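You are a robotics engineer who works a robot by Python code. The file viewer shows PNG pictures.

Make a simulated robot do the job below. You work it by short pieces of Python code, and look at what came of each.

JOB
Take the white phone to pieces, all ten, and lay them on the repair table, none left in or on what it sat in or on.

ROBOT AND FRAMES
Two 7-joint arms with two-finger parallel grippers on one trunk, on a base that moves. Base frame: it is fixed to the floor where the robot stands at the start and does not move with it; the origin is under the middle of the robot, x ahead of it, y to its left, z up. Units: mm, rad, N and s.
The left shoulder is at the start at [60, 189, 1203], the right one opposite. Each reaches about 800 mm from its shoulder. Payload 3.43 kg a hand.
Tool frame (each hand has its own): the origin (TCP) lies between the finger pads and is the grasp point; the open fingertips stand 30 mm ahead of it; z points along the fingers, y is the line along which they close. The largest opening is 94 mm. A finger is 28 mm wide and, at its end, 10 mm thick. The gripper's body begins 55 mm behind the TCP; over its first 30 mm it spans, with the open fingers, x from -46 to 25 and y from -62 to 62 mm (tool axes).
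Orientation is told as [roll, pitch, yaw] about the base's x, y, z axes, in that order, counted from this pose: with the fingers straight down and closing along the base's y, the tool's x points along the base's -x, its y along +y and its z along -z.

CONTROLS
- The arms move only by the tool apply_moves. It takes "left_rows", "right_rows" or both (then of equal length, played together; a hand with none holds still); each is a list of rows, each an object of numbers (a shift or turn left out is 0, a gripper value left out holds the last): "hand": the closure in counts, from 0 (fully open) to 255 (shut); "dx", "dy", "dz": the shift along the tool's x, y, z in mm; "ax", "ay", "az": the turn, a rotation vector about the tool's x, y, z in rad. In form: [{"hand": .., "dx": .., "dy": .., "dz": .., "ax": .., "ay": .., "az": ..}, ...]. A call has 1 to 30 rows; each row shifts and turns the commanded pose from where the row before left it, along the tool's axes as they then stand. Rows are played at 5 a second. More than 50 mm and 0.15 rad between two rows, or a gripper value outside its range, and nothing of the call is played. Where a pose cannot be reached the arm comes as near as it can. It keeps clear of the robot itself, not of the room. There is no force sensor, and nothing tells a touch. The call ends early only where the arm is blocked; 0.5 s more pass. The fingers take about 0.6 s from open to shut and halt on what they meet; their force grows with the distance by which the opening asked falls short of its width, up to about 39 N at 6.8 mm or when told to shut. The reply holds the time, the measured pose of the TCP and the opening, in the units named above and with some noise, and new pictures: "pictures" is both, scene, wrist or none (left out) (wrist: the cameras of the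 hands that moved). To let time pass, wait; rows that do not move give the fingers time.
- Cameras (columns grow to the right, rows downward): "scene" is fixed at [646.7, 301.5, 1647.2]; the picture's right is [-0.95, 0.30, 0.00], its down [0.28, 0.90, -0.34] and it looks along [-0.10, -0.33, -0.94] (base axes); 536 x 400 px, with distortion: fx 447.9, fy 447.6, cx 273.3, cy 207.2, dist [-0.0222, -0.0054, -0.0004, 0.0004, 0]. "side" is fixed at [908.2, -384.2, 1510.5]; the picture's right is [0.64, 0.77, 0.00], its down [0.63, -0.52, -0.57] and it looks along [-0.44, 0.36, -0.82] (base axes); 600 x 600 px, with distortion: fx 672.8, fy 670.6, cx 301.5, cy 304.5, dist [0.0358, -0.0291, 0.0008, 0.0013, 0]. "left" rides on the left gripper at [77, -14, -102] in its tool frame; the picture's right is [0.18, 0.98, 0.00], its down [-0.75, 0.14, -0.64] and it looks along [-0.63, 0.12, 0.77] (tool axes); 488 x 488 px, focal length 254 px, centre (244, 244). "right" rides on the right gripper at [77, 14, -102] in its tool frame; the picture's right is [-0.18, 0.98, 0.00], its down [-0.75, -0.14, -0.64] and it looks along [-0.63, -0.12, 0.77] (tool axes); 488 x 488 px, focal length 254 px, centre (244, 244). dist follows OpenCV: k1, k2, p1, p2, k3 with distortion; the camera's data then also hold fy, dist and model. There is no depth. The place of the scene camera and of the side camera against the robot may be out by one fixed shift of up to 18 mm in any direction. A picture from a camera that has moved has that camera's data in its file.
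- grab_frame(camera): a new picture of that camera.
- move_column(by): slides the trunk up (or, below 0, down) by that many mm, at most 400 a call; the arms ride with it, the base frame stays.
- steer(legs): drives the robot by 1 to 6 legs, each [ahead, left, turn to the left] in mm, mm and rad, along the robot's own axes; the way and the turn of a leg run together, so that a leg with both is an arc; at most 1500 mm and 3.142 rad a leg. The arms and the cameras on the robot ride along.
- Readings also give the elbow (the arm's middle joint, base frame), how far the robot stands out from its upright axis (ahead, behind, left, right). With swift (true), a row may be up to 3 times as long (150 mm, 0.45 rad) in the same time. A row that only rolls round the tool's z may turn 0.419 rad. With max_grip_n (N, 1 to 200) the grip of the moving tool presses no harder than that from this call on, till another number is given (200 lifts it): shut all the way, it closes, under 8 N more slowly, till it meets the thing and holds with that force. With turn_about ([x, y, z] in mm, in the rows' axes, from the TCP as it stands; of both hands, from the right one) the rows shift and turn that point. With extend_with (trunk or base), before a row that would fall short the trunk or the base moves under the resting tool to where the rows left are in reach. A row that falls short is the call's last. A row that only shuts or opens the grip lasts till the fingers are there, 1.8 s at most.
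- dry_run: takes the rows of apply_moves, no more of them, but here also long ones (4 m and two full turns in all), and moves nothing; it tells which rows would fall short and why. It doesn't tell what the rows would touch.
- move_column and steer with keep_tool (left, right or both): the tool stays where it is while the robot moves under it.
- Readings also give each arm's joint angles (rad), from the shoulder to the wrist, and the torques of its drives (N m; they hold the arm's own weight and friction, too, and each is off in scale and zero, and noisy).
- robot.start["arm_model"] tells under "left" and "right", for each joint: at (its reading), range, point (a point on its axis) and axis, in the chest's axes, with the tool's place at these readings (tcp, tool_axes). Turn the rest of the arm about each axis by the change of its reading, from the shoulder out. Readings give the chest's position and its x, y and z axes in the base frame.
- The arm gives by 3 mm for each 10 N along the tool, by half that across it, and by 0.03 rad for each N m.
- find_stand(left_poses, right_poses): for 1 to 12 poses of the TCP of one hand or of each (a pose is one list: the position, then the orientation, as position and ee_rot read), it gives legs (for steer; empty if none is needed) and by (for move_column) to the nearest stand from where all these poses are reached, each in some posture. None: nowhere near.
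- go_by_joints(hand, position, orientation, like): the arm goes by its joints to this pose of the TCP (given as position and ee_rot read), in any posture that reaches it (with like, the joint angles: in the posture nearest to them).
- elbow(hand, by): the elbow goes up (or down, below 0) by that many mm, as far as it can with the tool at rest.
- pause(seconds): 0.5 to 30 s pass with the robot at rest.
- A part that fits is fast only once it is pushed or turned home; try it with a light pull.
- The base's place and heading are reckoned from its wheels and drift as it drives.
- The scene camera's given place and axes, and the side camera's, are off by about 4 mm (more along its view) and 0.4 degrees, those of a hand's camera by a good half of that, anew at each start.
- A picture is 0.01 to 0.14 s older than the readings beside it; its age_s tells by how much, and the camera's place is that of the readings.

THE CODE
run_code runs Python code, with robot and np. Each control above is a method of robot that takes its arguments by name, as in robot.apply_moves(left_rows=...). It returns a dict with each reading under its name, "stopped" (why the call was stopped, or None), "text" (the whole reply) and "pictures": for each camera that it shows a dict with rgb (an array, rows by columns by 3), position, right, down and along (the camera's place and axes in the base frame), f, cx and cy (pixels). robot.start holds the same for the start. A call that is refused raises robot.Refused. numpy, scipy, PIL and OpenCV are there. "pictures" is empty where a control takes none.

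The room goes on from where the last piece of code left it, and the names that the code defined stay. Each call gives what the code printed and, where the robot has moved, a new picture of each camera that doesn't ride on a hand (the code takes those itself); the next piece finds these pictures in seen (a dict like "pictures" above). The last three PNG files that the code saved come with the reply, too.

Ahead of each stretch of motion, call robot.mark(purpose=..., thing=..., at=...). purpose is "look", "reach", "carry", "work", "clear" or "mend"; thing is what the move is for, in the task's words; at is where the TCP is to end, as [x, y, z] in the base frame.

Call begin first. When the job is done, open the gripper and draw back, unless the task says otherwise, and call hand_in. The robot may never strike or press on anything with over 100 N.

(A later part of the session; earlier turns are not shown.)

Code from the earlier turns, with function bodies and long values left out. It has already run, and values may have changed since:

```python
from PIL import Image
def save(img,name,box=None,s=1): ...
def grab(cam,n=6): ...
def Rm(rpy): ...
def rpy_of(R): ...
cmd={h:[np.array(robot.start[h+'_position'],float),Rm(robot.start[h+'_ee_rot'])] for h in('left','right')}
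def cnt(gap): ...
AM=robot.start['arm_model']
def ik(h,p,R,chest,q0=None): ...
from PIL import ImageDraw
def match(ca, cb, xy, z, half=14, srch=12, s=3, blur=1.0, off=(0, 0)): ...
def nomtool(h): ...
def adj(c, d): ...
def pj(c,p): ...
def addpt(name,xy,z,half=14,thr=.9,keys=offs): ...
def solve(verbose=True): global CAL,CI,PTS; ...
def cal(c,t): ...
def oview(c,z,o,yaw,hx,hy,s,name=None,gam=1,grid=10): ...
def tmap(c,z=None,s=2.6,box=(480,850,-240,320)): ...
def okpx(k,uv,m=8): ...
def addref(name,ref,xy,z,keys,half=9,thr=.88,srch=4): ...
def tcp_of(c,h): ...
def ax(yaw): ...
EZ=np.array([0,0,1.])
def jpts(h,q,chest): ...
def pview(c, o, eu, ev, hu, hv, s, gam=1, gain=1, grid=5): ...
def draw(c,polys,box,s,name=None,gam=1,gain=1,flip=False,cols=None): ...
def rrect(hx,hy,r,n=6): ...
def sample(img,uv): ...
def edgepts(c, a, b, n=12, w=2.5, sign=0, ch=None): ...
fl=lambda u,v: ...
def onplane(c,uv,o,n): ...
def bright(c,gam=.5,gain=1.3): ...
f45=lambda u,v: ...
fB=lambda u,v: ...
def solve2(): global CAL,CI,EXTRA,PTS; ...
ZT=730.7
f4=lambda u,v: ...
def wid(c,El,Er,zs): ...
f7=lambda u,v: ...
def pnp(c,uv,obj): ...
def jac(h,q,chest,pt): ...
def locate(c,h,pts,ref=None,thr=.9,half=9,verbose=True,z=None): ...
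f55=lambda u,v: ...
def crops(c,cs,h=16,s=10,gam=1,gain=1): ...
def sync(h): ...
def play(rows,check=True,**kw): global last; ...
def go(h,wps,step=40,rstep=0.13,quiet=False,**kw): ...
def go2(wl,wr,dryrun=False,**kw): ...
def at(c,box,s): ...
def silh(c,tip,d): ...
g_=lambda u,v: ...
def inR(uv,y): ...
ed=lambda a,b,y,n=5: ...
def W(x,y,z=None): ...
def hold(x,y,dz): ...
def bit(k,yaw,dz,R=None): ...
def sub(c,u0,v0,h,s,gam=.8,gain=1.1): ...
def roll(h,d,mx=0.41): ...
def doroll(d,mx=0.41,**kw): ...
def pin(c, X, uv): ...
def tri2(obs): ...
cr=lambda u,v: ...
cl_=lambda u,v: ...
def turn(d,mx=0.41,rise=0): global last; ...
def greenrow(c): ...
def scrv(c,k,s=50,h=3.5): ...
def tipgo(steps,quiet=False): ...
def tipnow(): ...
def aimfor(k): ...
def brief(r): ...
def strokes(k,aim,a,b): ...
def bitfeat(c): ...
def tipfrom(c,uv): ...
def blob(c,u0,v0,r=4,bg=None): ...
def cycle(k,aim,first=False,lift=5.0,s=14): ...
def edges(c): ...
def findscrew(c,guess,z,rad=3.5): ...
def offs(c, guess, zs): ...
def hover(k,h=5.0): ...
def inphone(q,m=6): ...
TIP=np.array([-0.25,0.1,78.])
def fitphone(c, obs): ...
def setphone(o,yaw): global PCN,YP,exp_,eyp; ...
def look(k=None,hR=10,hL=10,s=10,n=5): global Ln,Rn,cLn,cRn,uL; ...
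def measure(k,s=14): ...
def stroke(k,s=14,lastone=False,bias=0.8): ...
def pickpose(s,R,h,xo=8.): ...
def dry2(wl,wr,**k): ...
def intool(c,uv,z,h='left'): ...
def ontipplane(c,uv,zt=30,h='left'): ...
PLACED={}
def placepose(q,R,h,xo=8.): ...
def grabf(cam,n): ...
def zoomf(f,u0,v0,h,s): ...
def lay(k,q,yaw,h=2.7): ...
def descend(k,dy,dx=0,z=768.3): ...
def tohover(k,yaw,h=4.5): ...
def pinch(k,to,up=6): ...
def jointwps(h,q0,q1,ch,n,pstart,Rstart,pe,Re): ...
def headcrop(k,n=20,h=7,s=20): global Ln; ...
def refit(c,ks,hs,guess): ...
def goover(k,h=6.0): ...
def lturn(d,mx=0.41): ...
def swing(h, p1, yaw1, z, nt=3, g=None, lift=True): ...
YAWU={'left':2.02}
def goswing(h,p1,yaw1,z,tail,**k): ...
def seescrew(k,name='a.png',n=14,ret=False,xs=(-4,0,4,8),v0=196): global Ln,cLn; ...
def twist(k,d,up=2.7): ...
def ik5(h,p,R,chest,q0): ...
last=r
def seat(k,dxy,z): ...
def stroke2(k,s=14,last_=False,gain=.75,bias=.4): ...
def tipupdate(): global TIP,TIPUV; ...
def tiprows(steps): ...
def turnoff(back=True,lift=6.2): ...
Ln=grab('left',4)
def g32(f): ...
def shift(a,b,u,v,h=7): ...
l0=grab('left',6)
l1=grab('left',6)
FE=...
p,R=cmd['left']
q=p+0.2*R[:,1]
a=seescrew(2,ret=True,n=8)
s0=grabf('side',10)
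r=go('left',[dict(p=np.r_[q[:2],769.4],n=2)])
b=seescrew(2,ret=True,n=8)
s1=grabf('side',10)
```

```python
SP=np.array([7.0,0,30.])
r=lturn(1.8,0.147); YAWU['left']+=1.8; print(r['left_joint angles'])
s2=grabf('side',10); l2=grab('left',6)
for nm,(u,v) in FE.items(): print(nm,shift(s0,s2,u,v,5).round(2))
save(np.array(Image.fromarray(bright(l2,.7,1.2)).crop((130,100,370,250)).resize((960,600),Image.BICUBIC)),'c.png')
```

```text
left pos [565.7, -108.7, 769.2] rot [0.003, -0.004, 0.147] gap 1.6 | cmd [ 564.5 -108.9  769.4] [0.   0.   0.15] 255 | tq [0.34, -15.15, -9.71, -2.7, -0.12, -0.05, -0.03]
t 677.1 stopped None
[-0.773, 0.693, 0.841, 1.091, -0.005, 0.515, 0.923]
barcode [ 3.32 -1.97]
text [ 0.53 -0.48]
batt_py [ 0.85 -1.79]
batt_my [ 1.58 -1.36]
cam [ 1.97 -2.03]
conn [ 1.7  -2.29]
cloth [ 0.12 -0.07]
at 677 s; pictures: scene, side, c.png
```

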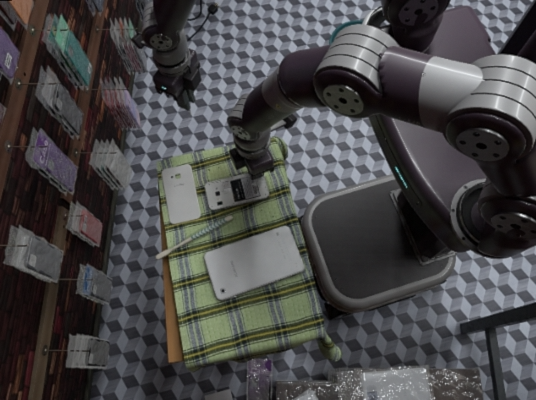

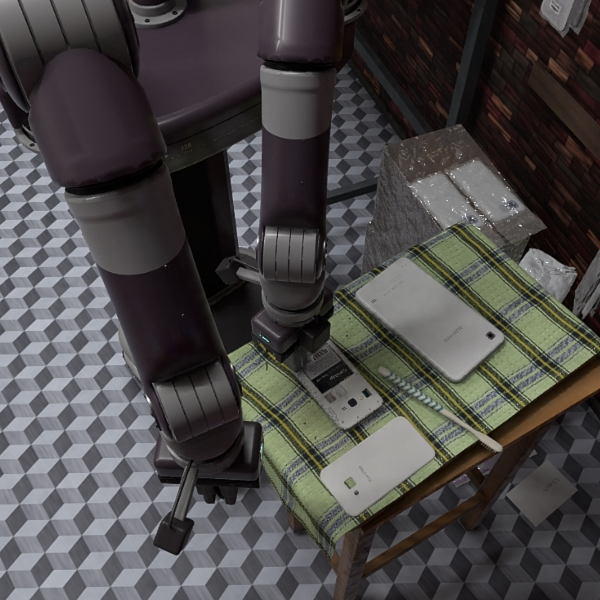

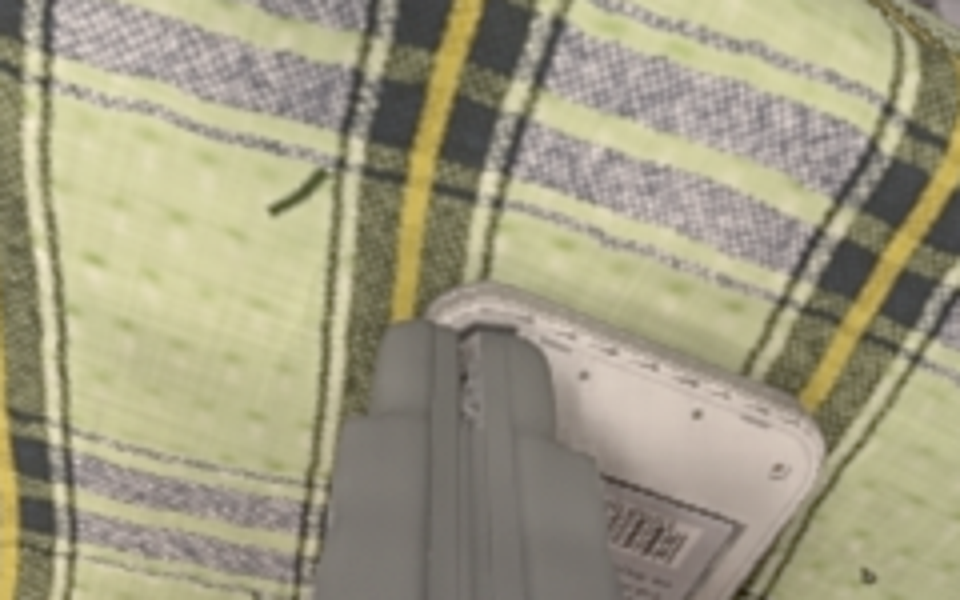

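```python
p,R=cmd['left']; r=go('left',[dict(p=p+[0,0,1.0])],quiet=True); assert r['left_finger_gap']>0.8
r=lturn(1.8,0.147); YAWU['left']+=1.8; print(r['left_joint angles'])
s3=grabf('side',10); l3=grab('left',6)
for nm,(u,v) in FE.items(): print(nm,shift(s2,s3,u+2,v-2,5).round(2))
save(np.array(Image.fromarray(bright(l3,.7,1.2)).crop((130,100,370,250)).resize((960,600),Image.BICUBIC)),'c.png')
```

```text
left pos [555.9, -103.2, 770.1] rot [-0.002, 0.003, 1.948] gap 1.6 | cmd [ 555.  -103.5  770.4] [0.   0.   1.95] 255 | tq [-0.18, -15.28, -9.31, -2.27, -0.14, -0.15, -0.05]
t 680.6 stopped None
[-0.78, 0.634, 0.869, 1.14, -0.003, 0.494, 2.726]
barcode [-0.42 -0.58]
text [ 0.09 -0.28]
batt_py [-0.04 -0.12]
batt_my [-0.04 -0.1 ]
cam [-0.25 -0.2 ]
conn [-0.21  0.02]
cloth [-0.02 -0.04]
at 681 s; pictures: scene, side, c.png
```

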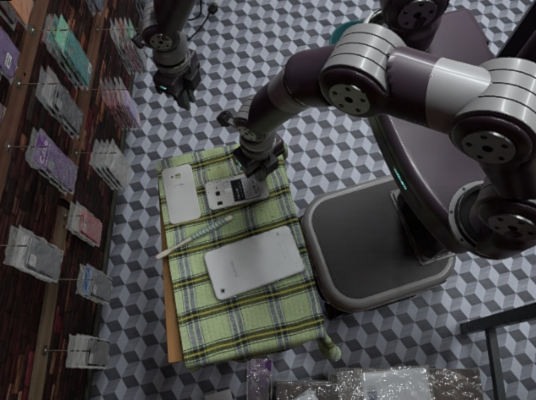

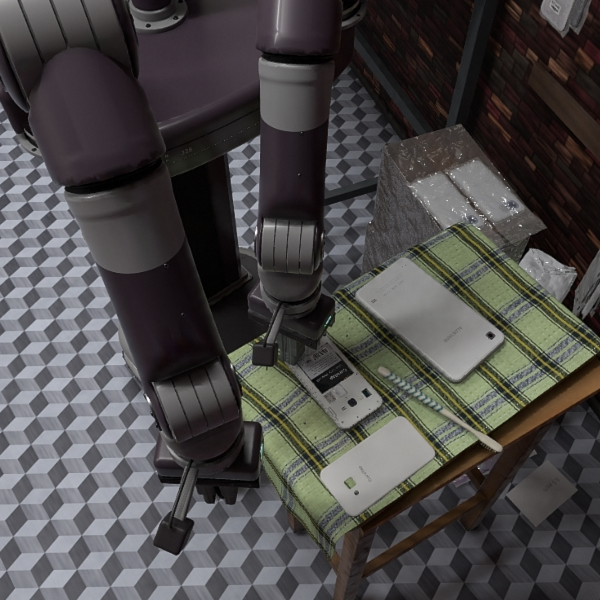

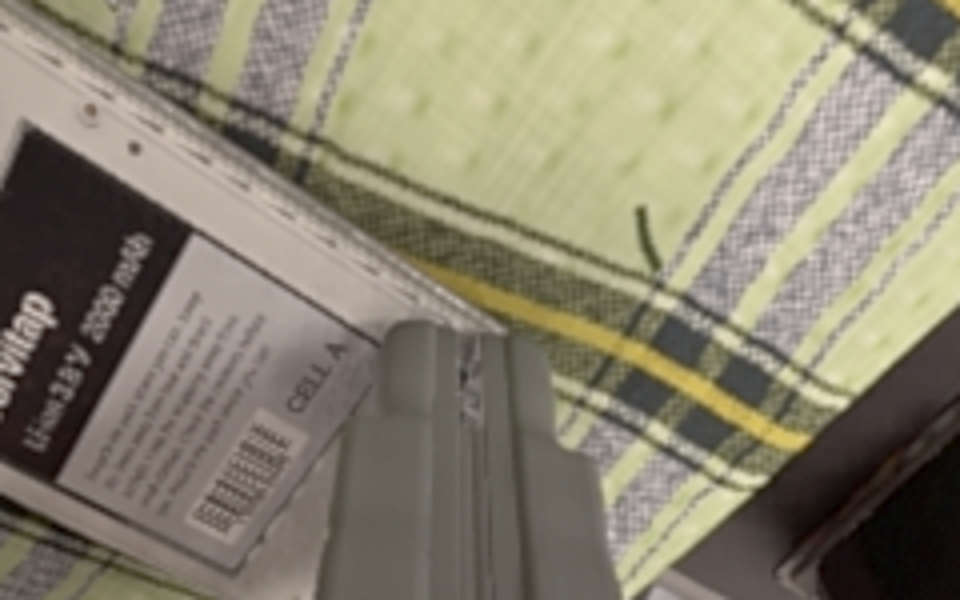

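```python
robot.mark(purpose="carry",thing="screw 2",at=[580.,-160.,764.])
p,R=cmd['left']; r=go('left',[dict(p=p+[0,0,2.0],n=3)])
s4=grabf('side',10); l4=grab('left',6)
for nm,(u,v) in FE.items(): print(nm,shift(s3,s4,u+2,v-2,5).round(2))
save(np.vstack([np.array(Image.fromarray(bright(c,.7,1.2)).crop((130,100,370,220)).resize((960,480),Image.BICUBIC)) for c in (l3,l4)]),'c.png')
```

```text
left pos [555.2, -104.0, 771.4] rot [-0.001, 0.003, 1.944] gap 1.6 | cmd [ 555.  -103.5  772.4] [0.   0.   1.95] 255 | tq [-0.07, -14.59, -9.71, -2.69, -0.11, -0.03, 0.0]
t 681.5 stopped None
barcode [ 0.05 -0.19]
text [-0.01 -0.1 ]
batt_py [-0.07 -0.  ]
batt_my [-0.12 -0.11]
cam [-0.11 -0.03]
conn [-0.12  0.02]
cloth [ 0.01 -0.02]
at 682 s; pictures: scene, side, c.png
```

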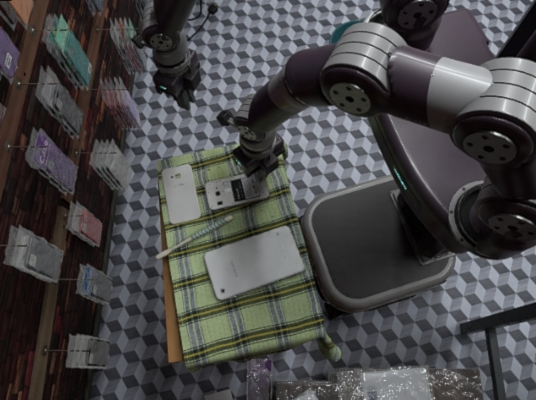

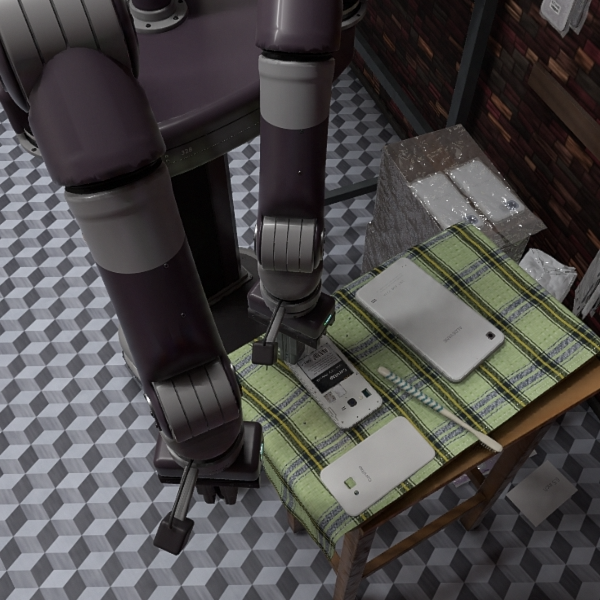

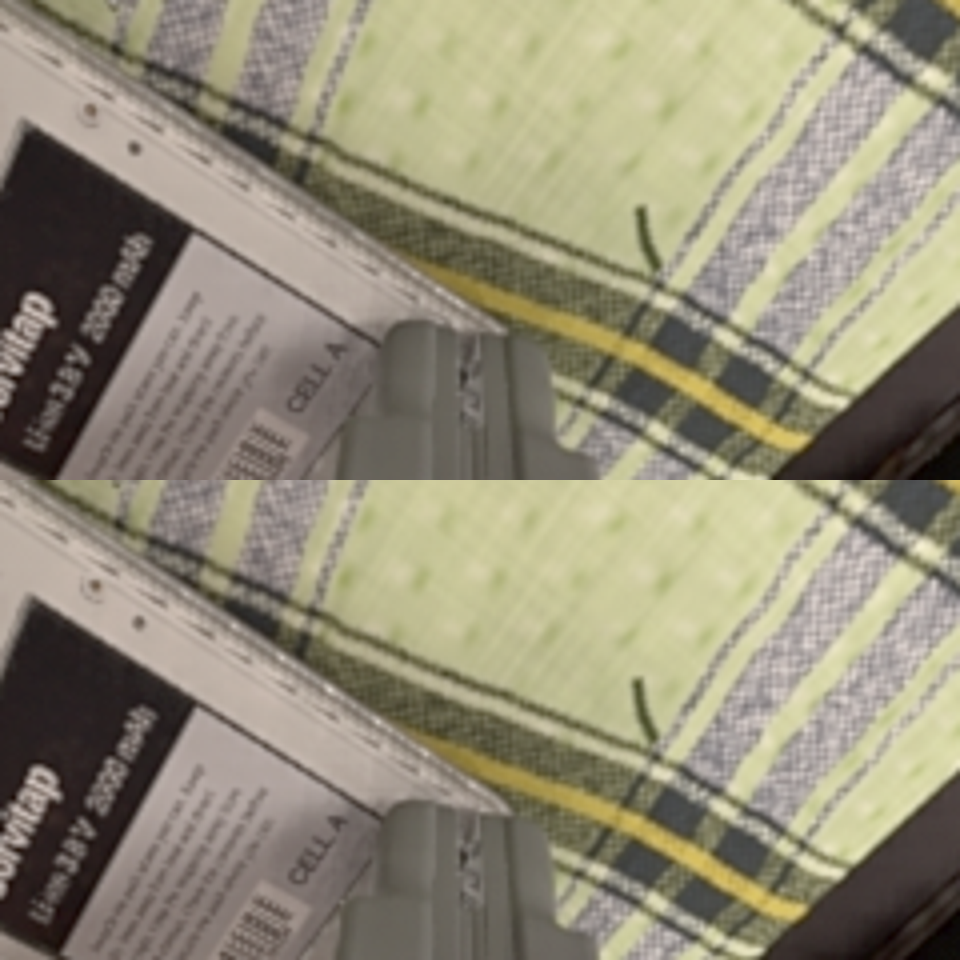

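```python
p,R=cmd['left']; r=go('left',[dict(p=p+[0,0,3.0],n=3)])
s5=grabf('side',10); l5=grab('left',6)
for nm,(u,v) in FE.items(): print(nm,shift(s4,s5,u+2,v-2,5).round(2))
save(np.vstack([np.array(Image.fromarray(bright(c,.7,1.2)).crop((130,100,370,220)).resize((960,480),Image.BICUBIC)) for c in (l4,l5)]),'c.png')
```

```text
left pos [555.7, -103.2, 774.2] rot [-0.002, 0.002, 1.943] gap 1.6 | cmd [ 555.  -103.5  775.4] [0.   0.   1.95] 255 | tq [0.06, -14.87, -9.6, -2.51, -0.06, -0.03, -0.04]
t 682.2 stopped None
barcode [0.11 0.  ]
text [ 0. -0.]
batt_py [-0. -0.]
batt_my [-0.  0.]
cam [0.02 0.01]
conn [-0.01  0.01]
cloth [0.01 0.  ]
at 682 s; pictures: scene, side, c.png
```

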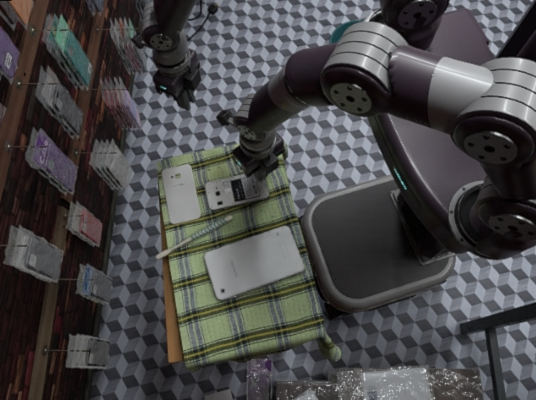

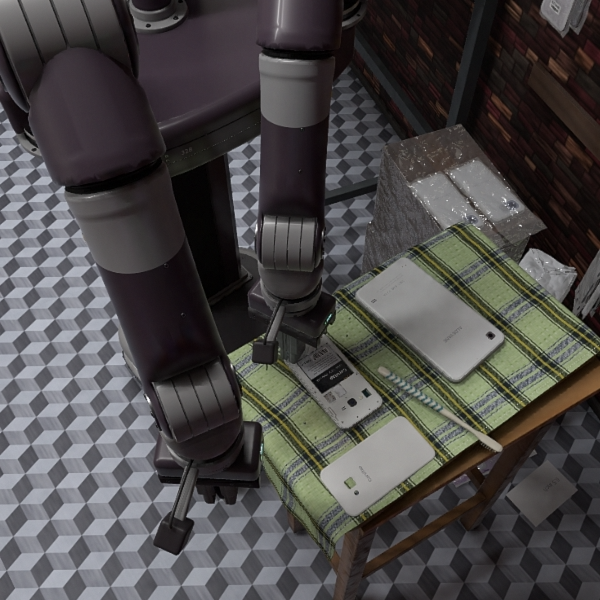

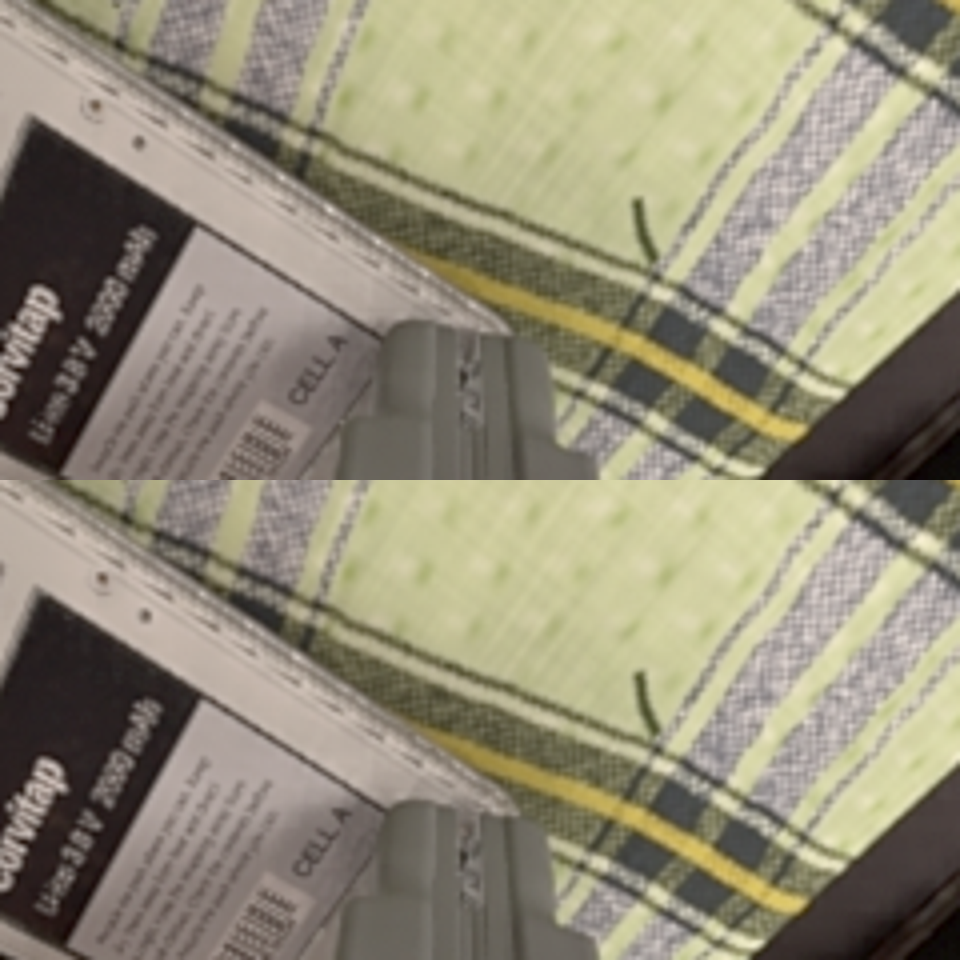

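```python
cS=seen['side']
print(onplane(cS,[(187,405),(232,425),(262,470),(228,353),(345,523),(600,352),(463,224)],np.array([0,0,ZT]),EZ).round(0))
yl=0.3; Rl_=Rm([0,0,yl]); pp=placepose(np.array([582.,-150.]),Rl_,2.5,7.0); print(pp,YAWU)
robot.mark(purpose="carry",thing="screw 2",at=[float(v) for v in pp])
r=goswing('left',pp,yl,778.,[dict(p=pp+[0,0,3]),dict(p=pp,n=1)],nt=3,lift=False)
a=seescrew(2,ret=True,n=8); save(a,'a.png'); save(bright(Ln,.7,1.2),'b.png')
```

```text
[[ 521. -253.  731.]
 [ 580. -225.  731.]
 [ 650. -232.  731.]
 [ 492. -167.  731.]
 [ 760. -197.  731.]
 [ 807.  217.  731.]
 [ 535.  246.  731.]]
[ 588.68735542 -147.93135855  763.8       ] {'left': 1.9500000000000002, 'right': 2.4}
left pos [587.8, -148.6, 764.7] rot [-0.002, -0.002, 0.291] gap 1.6 | cmd [ 588.7 -147.9  763.8] [0.  0.  0.3] 255 | tq [-0.14, -17.29, -9.9, -2.8, -0.06, -0.14, 0.0]
t 684.1 stopped None
tcp [ 588.8 -149.   762.7]
at 684 s; pictures: scene, side, a.png, b.png
```

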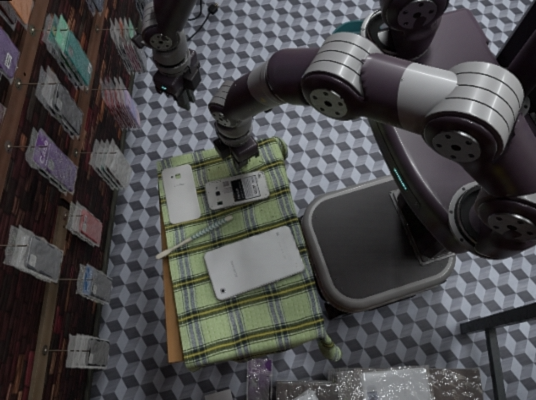

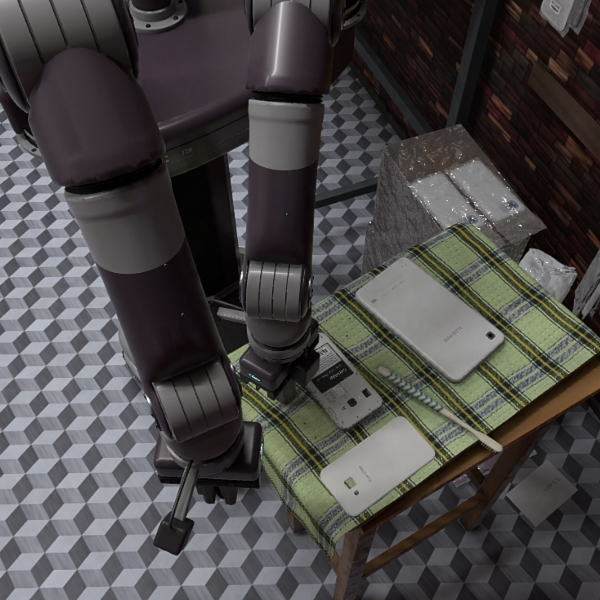

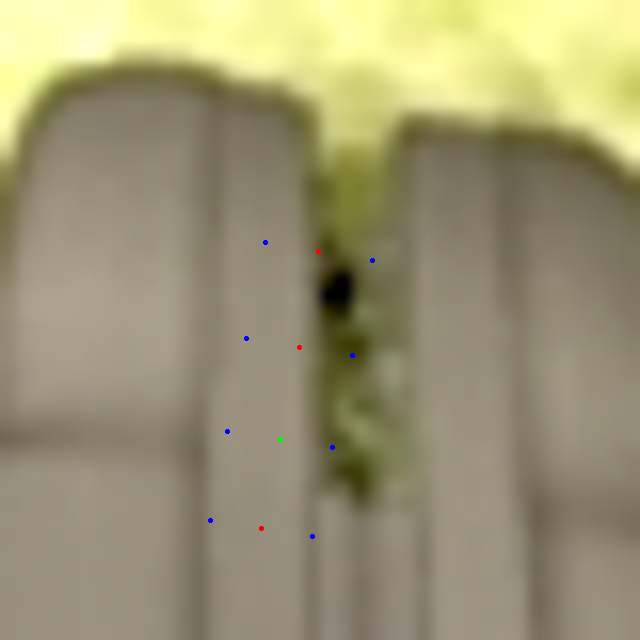

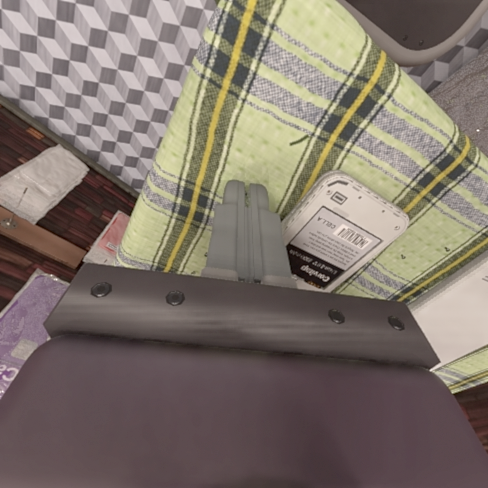

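```python
YH=-1.62; RHL=Rm([0,-np.pi/2,YH]); AX=np.array([605.,-62.]); ZH=862.
RHR=Rm([0,0,YH+np.pi/2+np.pi-0.06]); print(rpy_of(RHR))
gL=np.r_[AX,ZH]-24.3*RHL[:,2]; pre=gL-42*RHL[:,2]
pRH=np.r_[AX,ZH-29.3+78]-RHR@np.r_[TIP[:2],0]; print(gL,pre,pRH)
pl=cmd['left'][0]; pr=cmd['right'][0]
wl=[dict(p=pl+[0,0,14],g=cnt(8)),dict(p=[600,-50,815],R=Rm([0,-0.15,-1.0]),rstep=.148),dict(p=pre,R=RHL,g=cnt(30),rstep=.148)]
wr=[dict(n=10),dict(p=pRH,R=RHR,n=9)]
go2(wl,wr,dryrun=True)
```

```text
[0.         0.         3.03238898]
[606.19516687 -37.72940923 862.        ] [608.26088739   4.21975999 862.        ] [605.90010612 -62.0986875  910.7       ]
21 left hand would fall short: row 17, 18, 19, 20, 21 (row 17: joint 6 at its end (1 is at the shoulder); short by 3.0 mm and 0.07 rad; another posture of the arm reaches the last pose; with extend_with the robot looks for a place from which the rows are in reach)
at 684 s; pictures: scene, side
```

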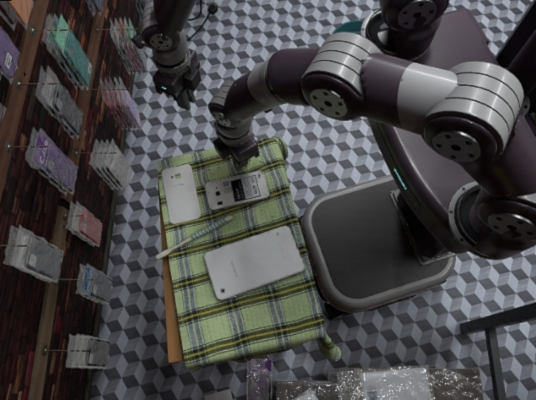

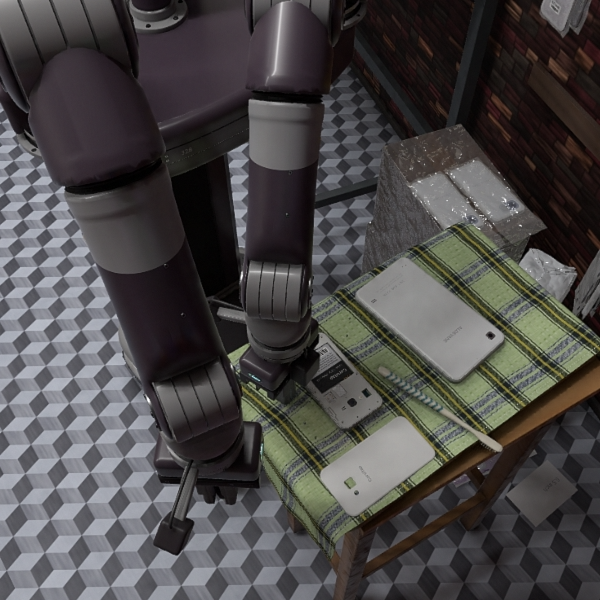

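```python
def hposes(th,YH,A):
    RL=Rm([0,-th,YH]); Rd=RL@Rm([0,-np.pi/2,YH]).T; RRr=Rd@Rm([0,0,YH+1.5*np.pi-0.06])
    A=np.array(A,float)   # point of the screwdriver's axis between the left pads
    gL=A-24.3*RL[:,2]; pre=gL-42*RL[:,2]; tip=A+29.3*RL[:,0]; pRr=tip-RRr@TIP
    return RL,RRr,gL,pre,pRr
for th,YH_,A in [(1.0,-1.55,(610,-50,825)),(0.9,-1.55,(610,-50,825)),(1.1,-1.55,(610,-50,835))]:
    RHL,RHR,gL,pre,pRH=hposes(th,YH_,A); print(gL.round(),pre.round(),pRH.round(),rpy_of(RHR))
    wl=[dict(p=pl+[0,0,14],g=cnt(8)),dict(p=[600,-50,815],R=Rm([0,-0.15,-1.0]),rstep=.148),dict(p=pre,R=RHL,g=cnt(30),rstep=.148),dict(p=gL,n=3)]
    wr=[dict(n=8),dict(p=pRH,R=RHR,n=9)]
    go2(wl,wr,dryrun=True)
    for h,p_,R_ in (('left',gL,RHL),('right',pRH,RHR)):
        print(h,np.round(ik(h,p_,R_,np.array(last['chest position']),last[h+'_joint angles'])[0],2))
print(AM['left']['range'],last['right_joint angles'],last['chest position'])
```

```text
[610. -30. 838.] [609.   6. 861.] [611. -76. 866.] [-0.56997777 -0.03240436  3.11188304]
20 right hand would fall short: row 12, 13, 14, 15, 16, 17 (row 12: joint 3, 7 at its end (1 is at the shoulder); short by 10.0 mm and 0.052 rad; the last pose is in reach with the trunk moved by -200.0 mm; with extend_with the robot looks for a place from which the rows are in reach)
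left [-0.13  0.6   0.89  1.41 -1.58 -0.98  0.29]
right [-0.19 -0.09  1.66  0.7   0.41  0.89 -3.  ]
[610. -31. 840.] [609.   2. 866.] [612. -80. 863.] [-0.66991952 -0.03728286  3.11536757]
20 right hand would fall short: row 12, 13, 14, 15, 16, 17 (row 12: joint 3, 7 at its end (1 is at the shoulder); short by 21.0 mm and 0.105 rad; the last pose is in reach with the trunk moved by -200.0 mm; with extend_with the robot looks for a place from which the rows are in reach)
left [-0.16  0.57  0.83  1.47 -1.6  -0.88  0.34]
right [-0.16 -0.04  1.66  0.63  0.46  0.95 -3.  ]
[610. -28. 846.] [609.   9. 865.] [611. -72. 878.] [-0.47006863 -0.0272028   3.10890334]
21 left hand would fall short: row 18 (row 18: joint 6, 7 at its end (1 is at the shoulder); short by 10.0 mm and 0.157 rad; another posture of the arm reaches the last pose; with extend_with the robot looks for a place from which the rows are in reach)
right hand would fall short: row 13, 14, 15, 16, 17 (row 13: joint 3, 7 at its end (1 is at the shoulder); short by 16.0 mm and 0.07 rad; the last pose is in reach with the trunk moved by -200.0 mm; with extend_with the robot looks for a place from which the rows are in reach)
left [-0.09  0.61  0.93  1.36 -1.58 -1.09  0.27]
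right [-0.21 -0.15  1.66  0.75  0.37  0.88 -3.  ]
[[-2.25147, 2.25147], [-0.31416, 2.70526], [-0.45379, 1.65806], [0.03491, 2.56563], [-2.86234, 2.86234], [-2.00713, 0.95993], [-3.00197, 3.00197]] [0.244, 0.63, 0.517, 1.464, -0.002, 0.527, -2.639] [200.7, -1.9, 1092.7]
at 684 s; pictures: scene, side
```

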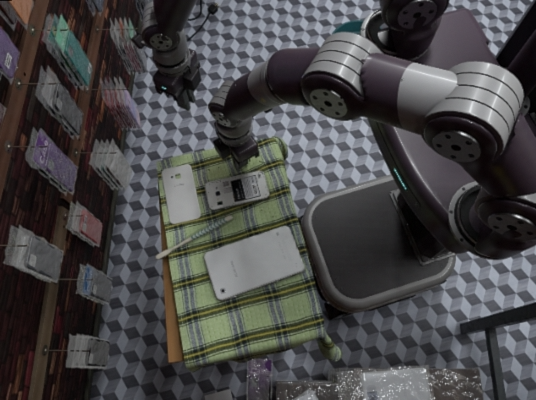

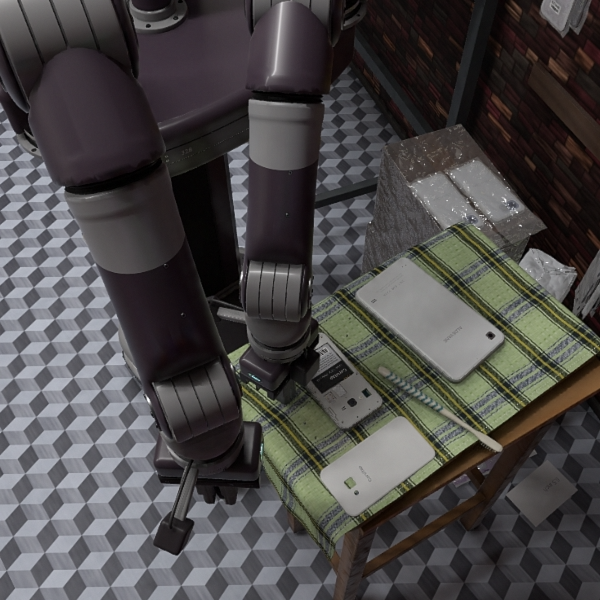

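```python
def hposes(th,YH,A,rel=np.pi):
    RL=Rm([0,-th,YH]); Rd=RL@Rm([0,-np.pi/2,YH]).T; RRr=Rd@Rm([0,0,YH+rel])
    A=np.array(A,float)
    gL=A-24.3*RL[:,2]; pre=gL-42*RL[:,2]; tip=A+29.3*RL[:,0]; pRr=tip-RRr@TIP
    return RL,RRr,gL,pre,pRr
for th,YH_,A,rel in [(1.0,-1.55,(610,-50,825),np.pi),(0.9,-1.55,(610,-50,825),np.pi),(1.0,-1.55,(640,-70,825),np.pi),(1.0,-1.55,(610,-50,825),np.pi/2),(1.0,-1.3,(630,-60,825),np.pi)]:
    RHL,RHR,gL,pre,pRH=hposes(th,YH_,A,rel); print(gL.round(),pre.round(),pRH.round(),rpy_of(RHR))
    wl=[dict(p=pl+[0,0,14],g=cnt(8)),dict(p=[600,-50,815],R=Rm([0,-0.15,-1.0]),rstep=.148),dict(p=pre,R=RHL,g=cnt(30),rstep=.148),dict(p=gL,n=3)]
    wr=[dict(n=6),dict(p=pRH,R=RHR,n=9,rstep=.148)]
    go2(wl,wr,dryrun=True)
    for h,p_,R_ in (('left',gL,RHL),('right',pRH,RHR)):
        print(h,np.round(ik(h,p_,R_,np.array(last['chest position']),last[h+'_joint angles'])[0],2))
```

```text
[610. -30. 838.] [609.   6. 861.] [611. -77. 865.] [ 0.         -0.57079633  1.59159265]
20 every row is in reach
left [-0.13  0.6   0.89  1.41 -1.58 -0.98  0.29]
right [-0.01  0.4   0.73  1.62  1.03  0.68 -2.5 ]
[610. -31. 840.] [609.   2. 866.] [611. -81. 863.] [ 0.         -0.67079633  1.59159265]
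20 every row is in reach
left [-0.16  0.57  0.83  1.47 -1.6  -0.88  0.34]
right [ 0.05  0.44  0.75  1.6   1.1   0.77 -2.61]
[640. -50. 838.] [639. -14. 861.] [641. -97. 865.] [ 0.         -0.57079633  1.59159265]
20 left hand would fall short: row 19 (row 19: joint 6 at its end (1 is at the shoulder); short by 6.0 mm and 0.017 rad; another posture of the arm reaches the last pose; with extend_with the robot looks for a place from which the rows are in reach)
left [-0.17  0.68  0.82  1.31 -1.6  -0.97  0.4 ]
right [ 0.04  0.51  0.63  1.55  0.94  0.73 -2.44]
[610. -30. 838.] [609.   6. 861.] [610. -76. 866.] [0.57079633 0.         0.02079633]
23 every row is in reach
left [-0.13  0.6   0.89  1.41 -1.58 -0.98  0.29]
right [-0.01  0.55  0.47  1.81  1.11  0.65 -1.02]
[625. -40. 838.] [615.  -6. 861.] [637. -86. 865.] [ 0.         -0.57079633  1.84159265]
20 every row is in reach
left [-0.19  0.48  1.05  1.39 -1.25 -0.92  0.25]
right [ 0.01  0.6   0.55  1.5   0.77  0.84 -2.47]
at 684 s; pictures: scene, side
```

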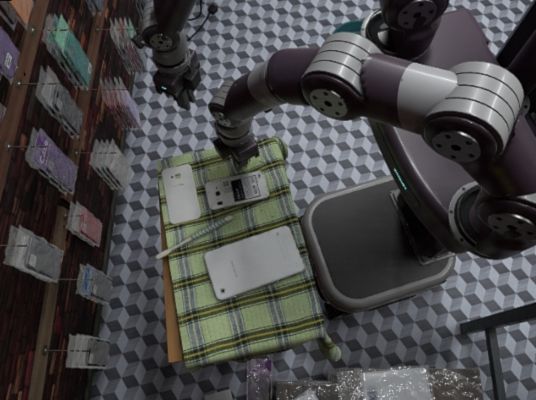

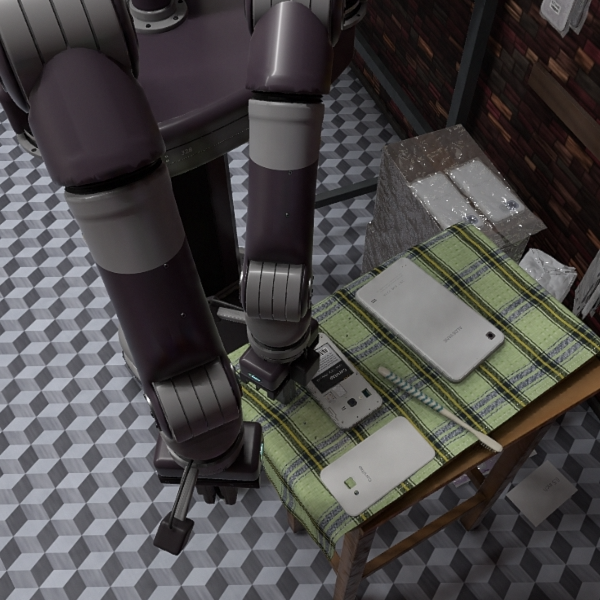

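```python
robot.mark(purpose="clear",thing="screw 2",at=[float(v) for v in cmd['left'][0]+[0,0,14]])
r=go('left',[dict(g=cnt(8),n=3)],quiet=True); PLACED[2]=np.array([582.,-150.])
save(zoomf(grabf('left',8),245,184,30,8),'c.png'); assert r['left_finger_gap']>6
RHL,RHR,gL,pre,pRH=hposes(0.9,-1.55,(610,-50,825))
pl=cmd['left'][0]
wl=[dict(p=pl+[0,0,14],g=cnt(8)),dict(p=[600,-50,815],R=Rm([0,-0.15,-1.0]),rstep=.148),dict(p=pre,R=RHL,g=cnt(26),rstep=.148)]
wr=[dict(n=8),dict(p=pRH,R=RHR,n=9,rstep=.148)]
robot.mark(purpose="reach",thing="screwdriver, to put it back",at=[float(v) for v in gL])
r=go2(wl,wr); print(r['left_joint angles'],r['right_joint angles'])
Ln=grab('left',6); cLn=cal(Ln,'left'); Rn=grab('right',6); cRn=cal(Rn,'right')
save(np.hstack([bright(Ln,.7,1.2),bright(Rn,.7,1.2)]),'a.png')
```

```text
left pos [610.0, 2.0, 866.9] rot [0.002, -0.9, -1.559] gap 26.5 | cmd [608.9   1.9 866.2] [ 0.   -0.9  -1.55] 184 | tq [-0.13, -11.44, -9.58, -2.66, 0.56, 0.39, 0.02]
right pos [611.1, -81.2, 865.9] rot [0.002, -0.667, 1.588] gap 11.0 | cmd [610.6 -81.  862.6] [ 0.    -0.671  1.592] 255 | tq [0.4, -11.89, -7.39, -2.98, 0.2, 0.63, -0.04]
t 689.4 stopped None
[-0.079, 0.182, 1.456, 0.986, 1.267, 0.956, -2.498] [0.056, 0.469, 0.71, 1.621, 1.114, 0.759, -2.639]
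at 689 s; pictures: scene, side, c.png, a.png
```

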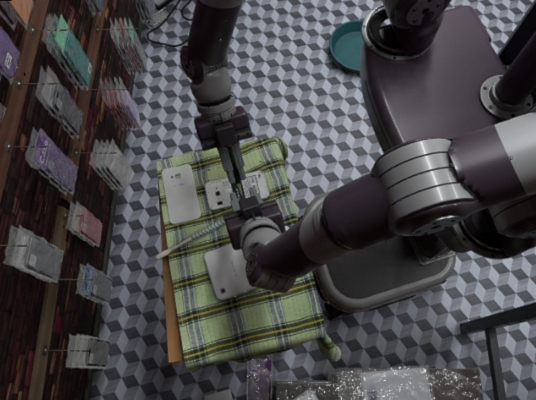

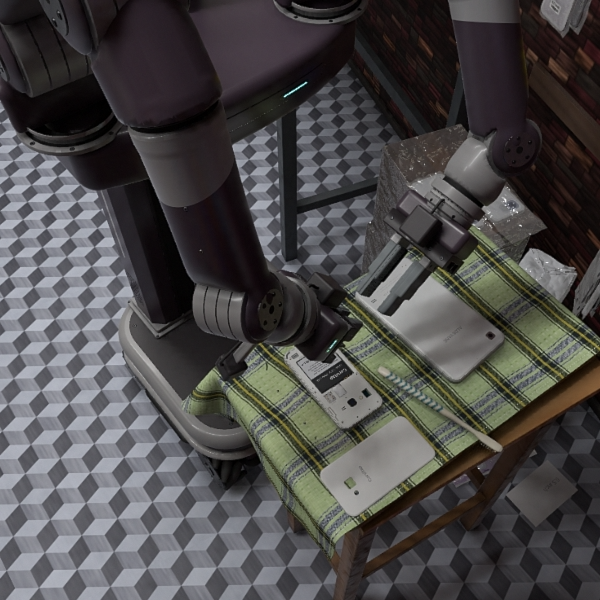

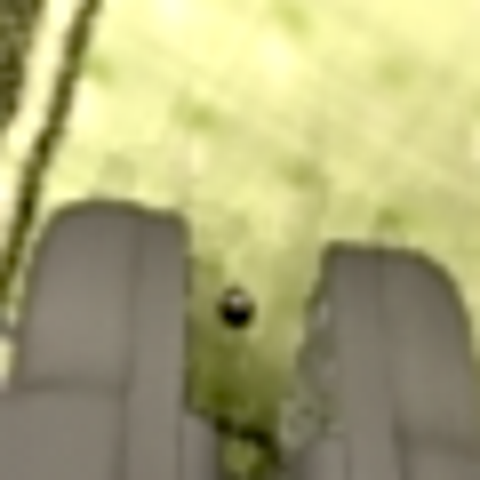

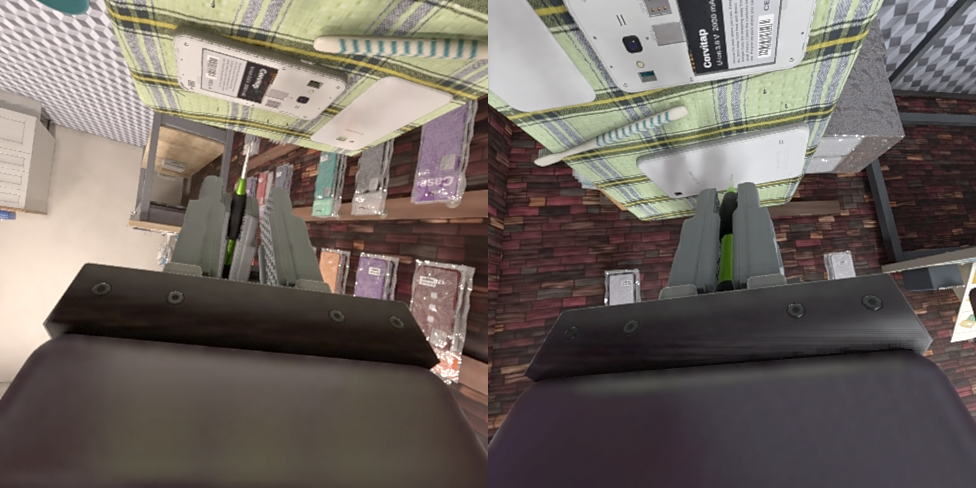

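```python
f=grabf('left',12)
ps=[tcp_of(cal(grab('right',1),'right'),'right')[0] for _ in range(8)]; pl_=[tcp_of(cal(grab('left',1),'left'),'left')[0] for _ in range(8)]
print(np.mean(ps,0).round(1),np.std(ps,0).round(1),np.mean(pl_,0).round(1))
im=Image.fromarray(zoomf(f,240,200,65,8)); d=ImageDraw.Draw(im)
p,R=cmd['left']; c=dict(cLn); pm,Rm_=tcp_of(cLn,'left')
for x in (29.3,14,0,-18.7):
    for y in (-3,0,3):
        a=pj(cLn,pm+Rm_@[x,-0.4+y,66.3])[0]; X,Y=(a-[175,135]+.5)*8; d.ellipse([X-2,Y-2,X+2,Y+2],fill=(255,0,0) if y==0 else (0,0,255))
im.save('a.png')
```

```text
[612.5 -80.6 864.8] [0. 0. 0.] [609.5   0.8 866. ]
at 689 s; pictures: a.png
```

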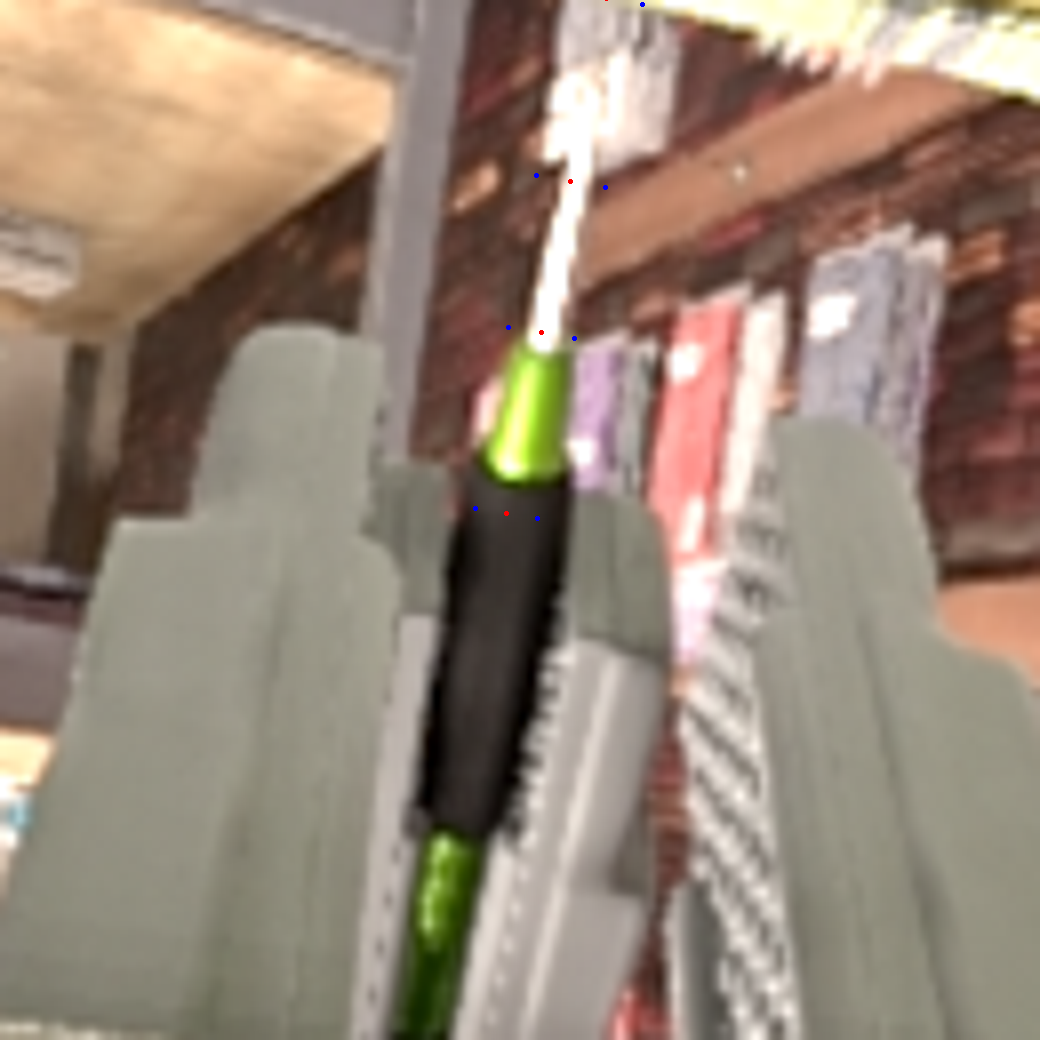

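```python
p,R=cmd['left']; gL=p+R@[-1.8,0.6,39.6]
robot.mark(purpose="reach",thing="screwdriver, to put it back",at=[float(v) for v in gL])
r=go('left',[dict(p=gL-8*R[:,2],n=2),dict(p=gL,n=2,g=cnt(20))]); print(r['left_joint angles'])
f=grabf('left',10); save(zoomf(f,240,200,65,8),'a.png'); save(zoomf(grabf('right',8),240,200,65,8),'b.png')
```

```text
left pos [609.4, -30.2, 842.7] rot [0.008, -0.901, -1.564] gap 19.5 | cmd [610.2 -30.2 843. ] [ 0.   -0.9  -1.55] 201 | tq [0.13, -11.26, -9.07, -2.82, 0.52, 0.5, -0.06]
t 690.7 stopped None
[-0.168, 0.251, 1.463, 0.925, 1.346, 0.911, -2.505]
at 691 s; pictures: scene, side, a.png, b.png
```

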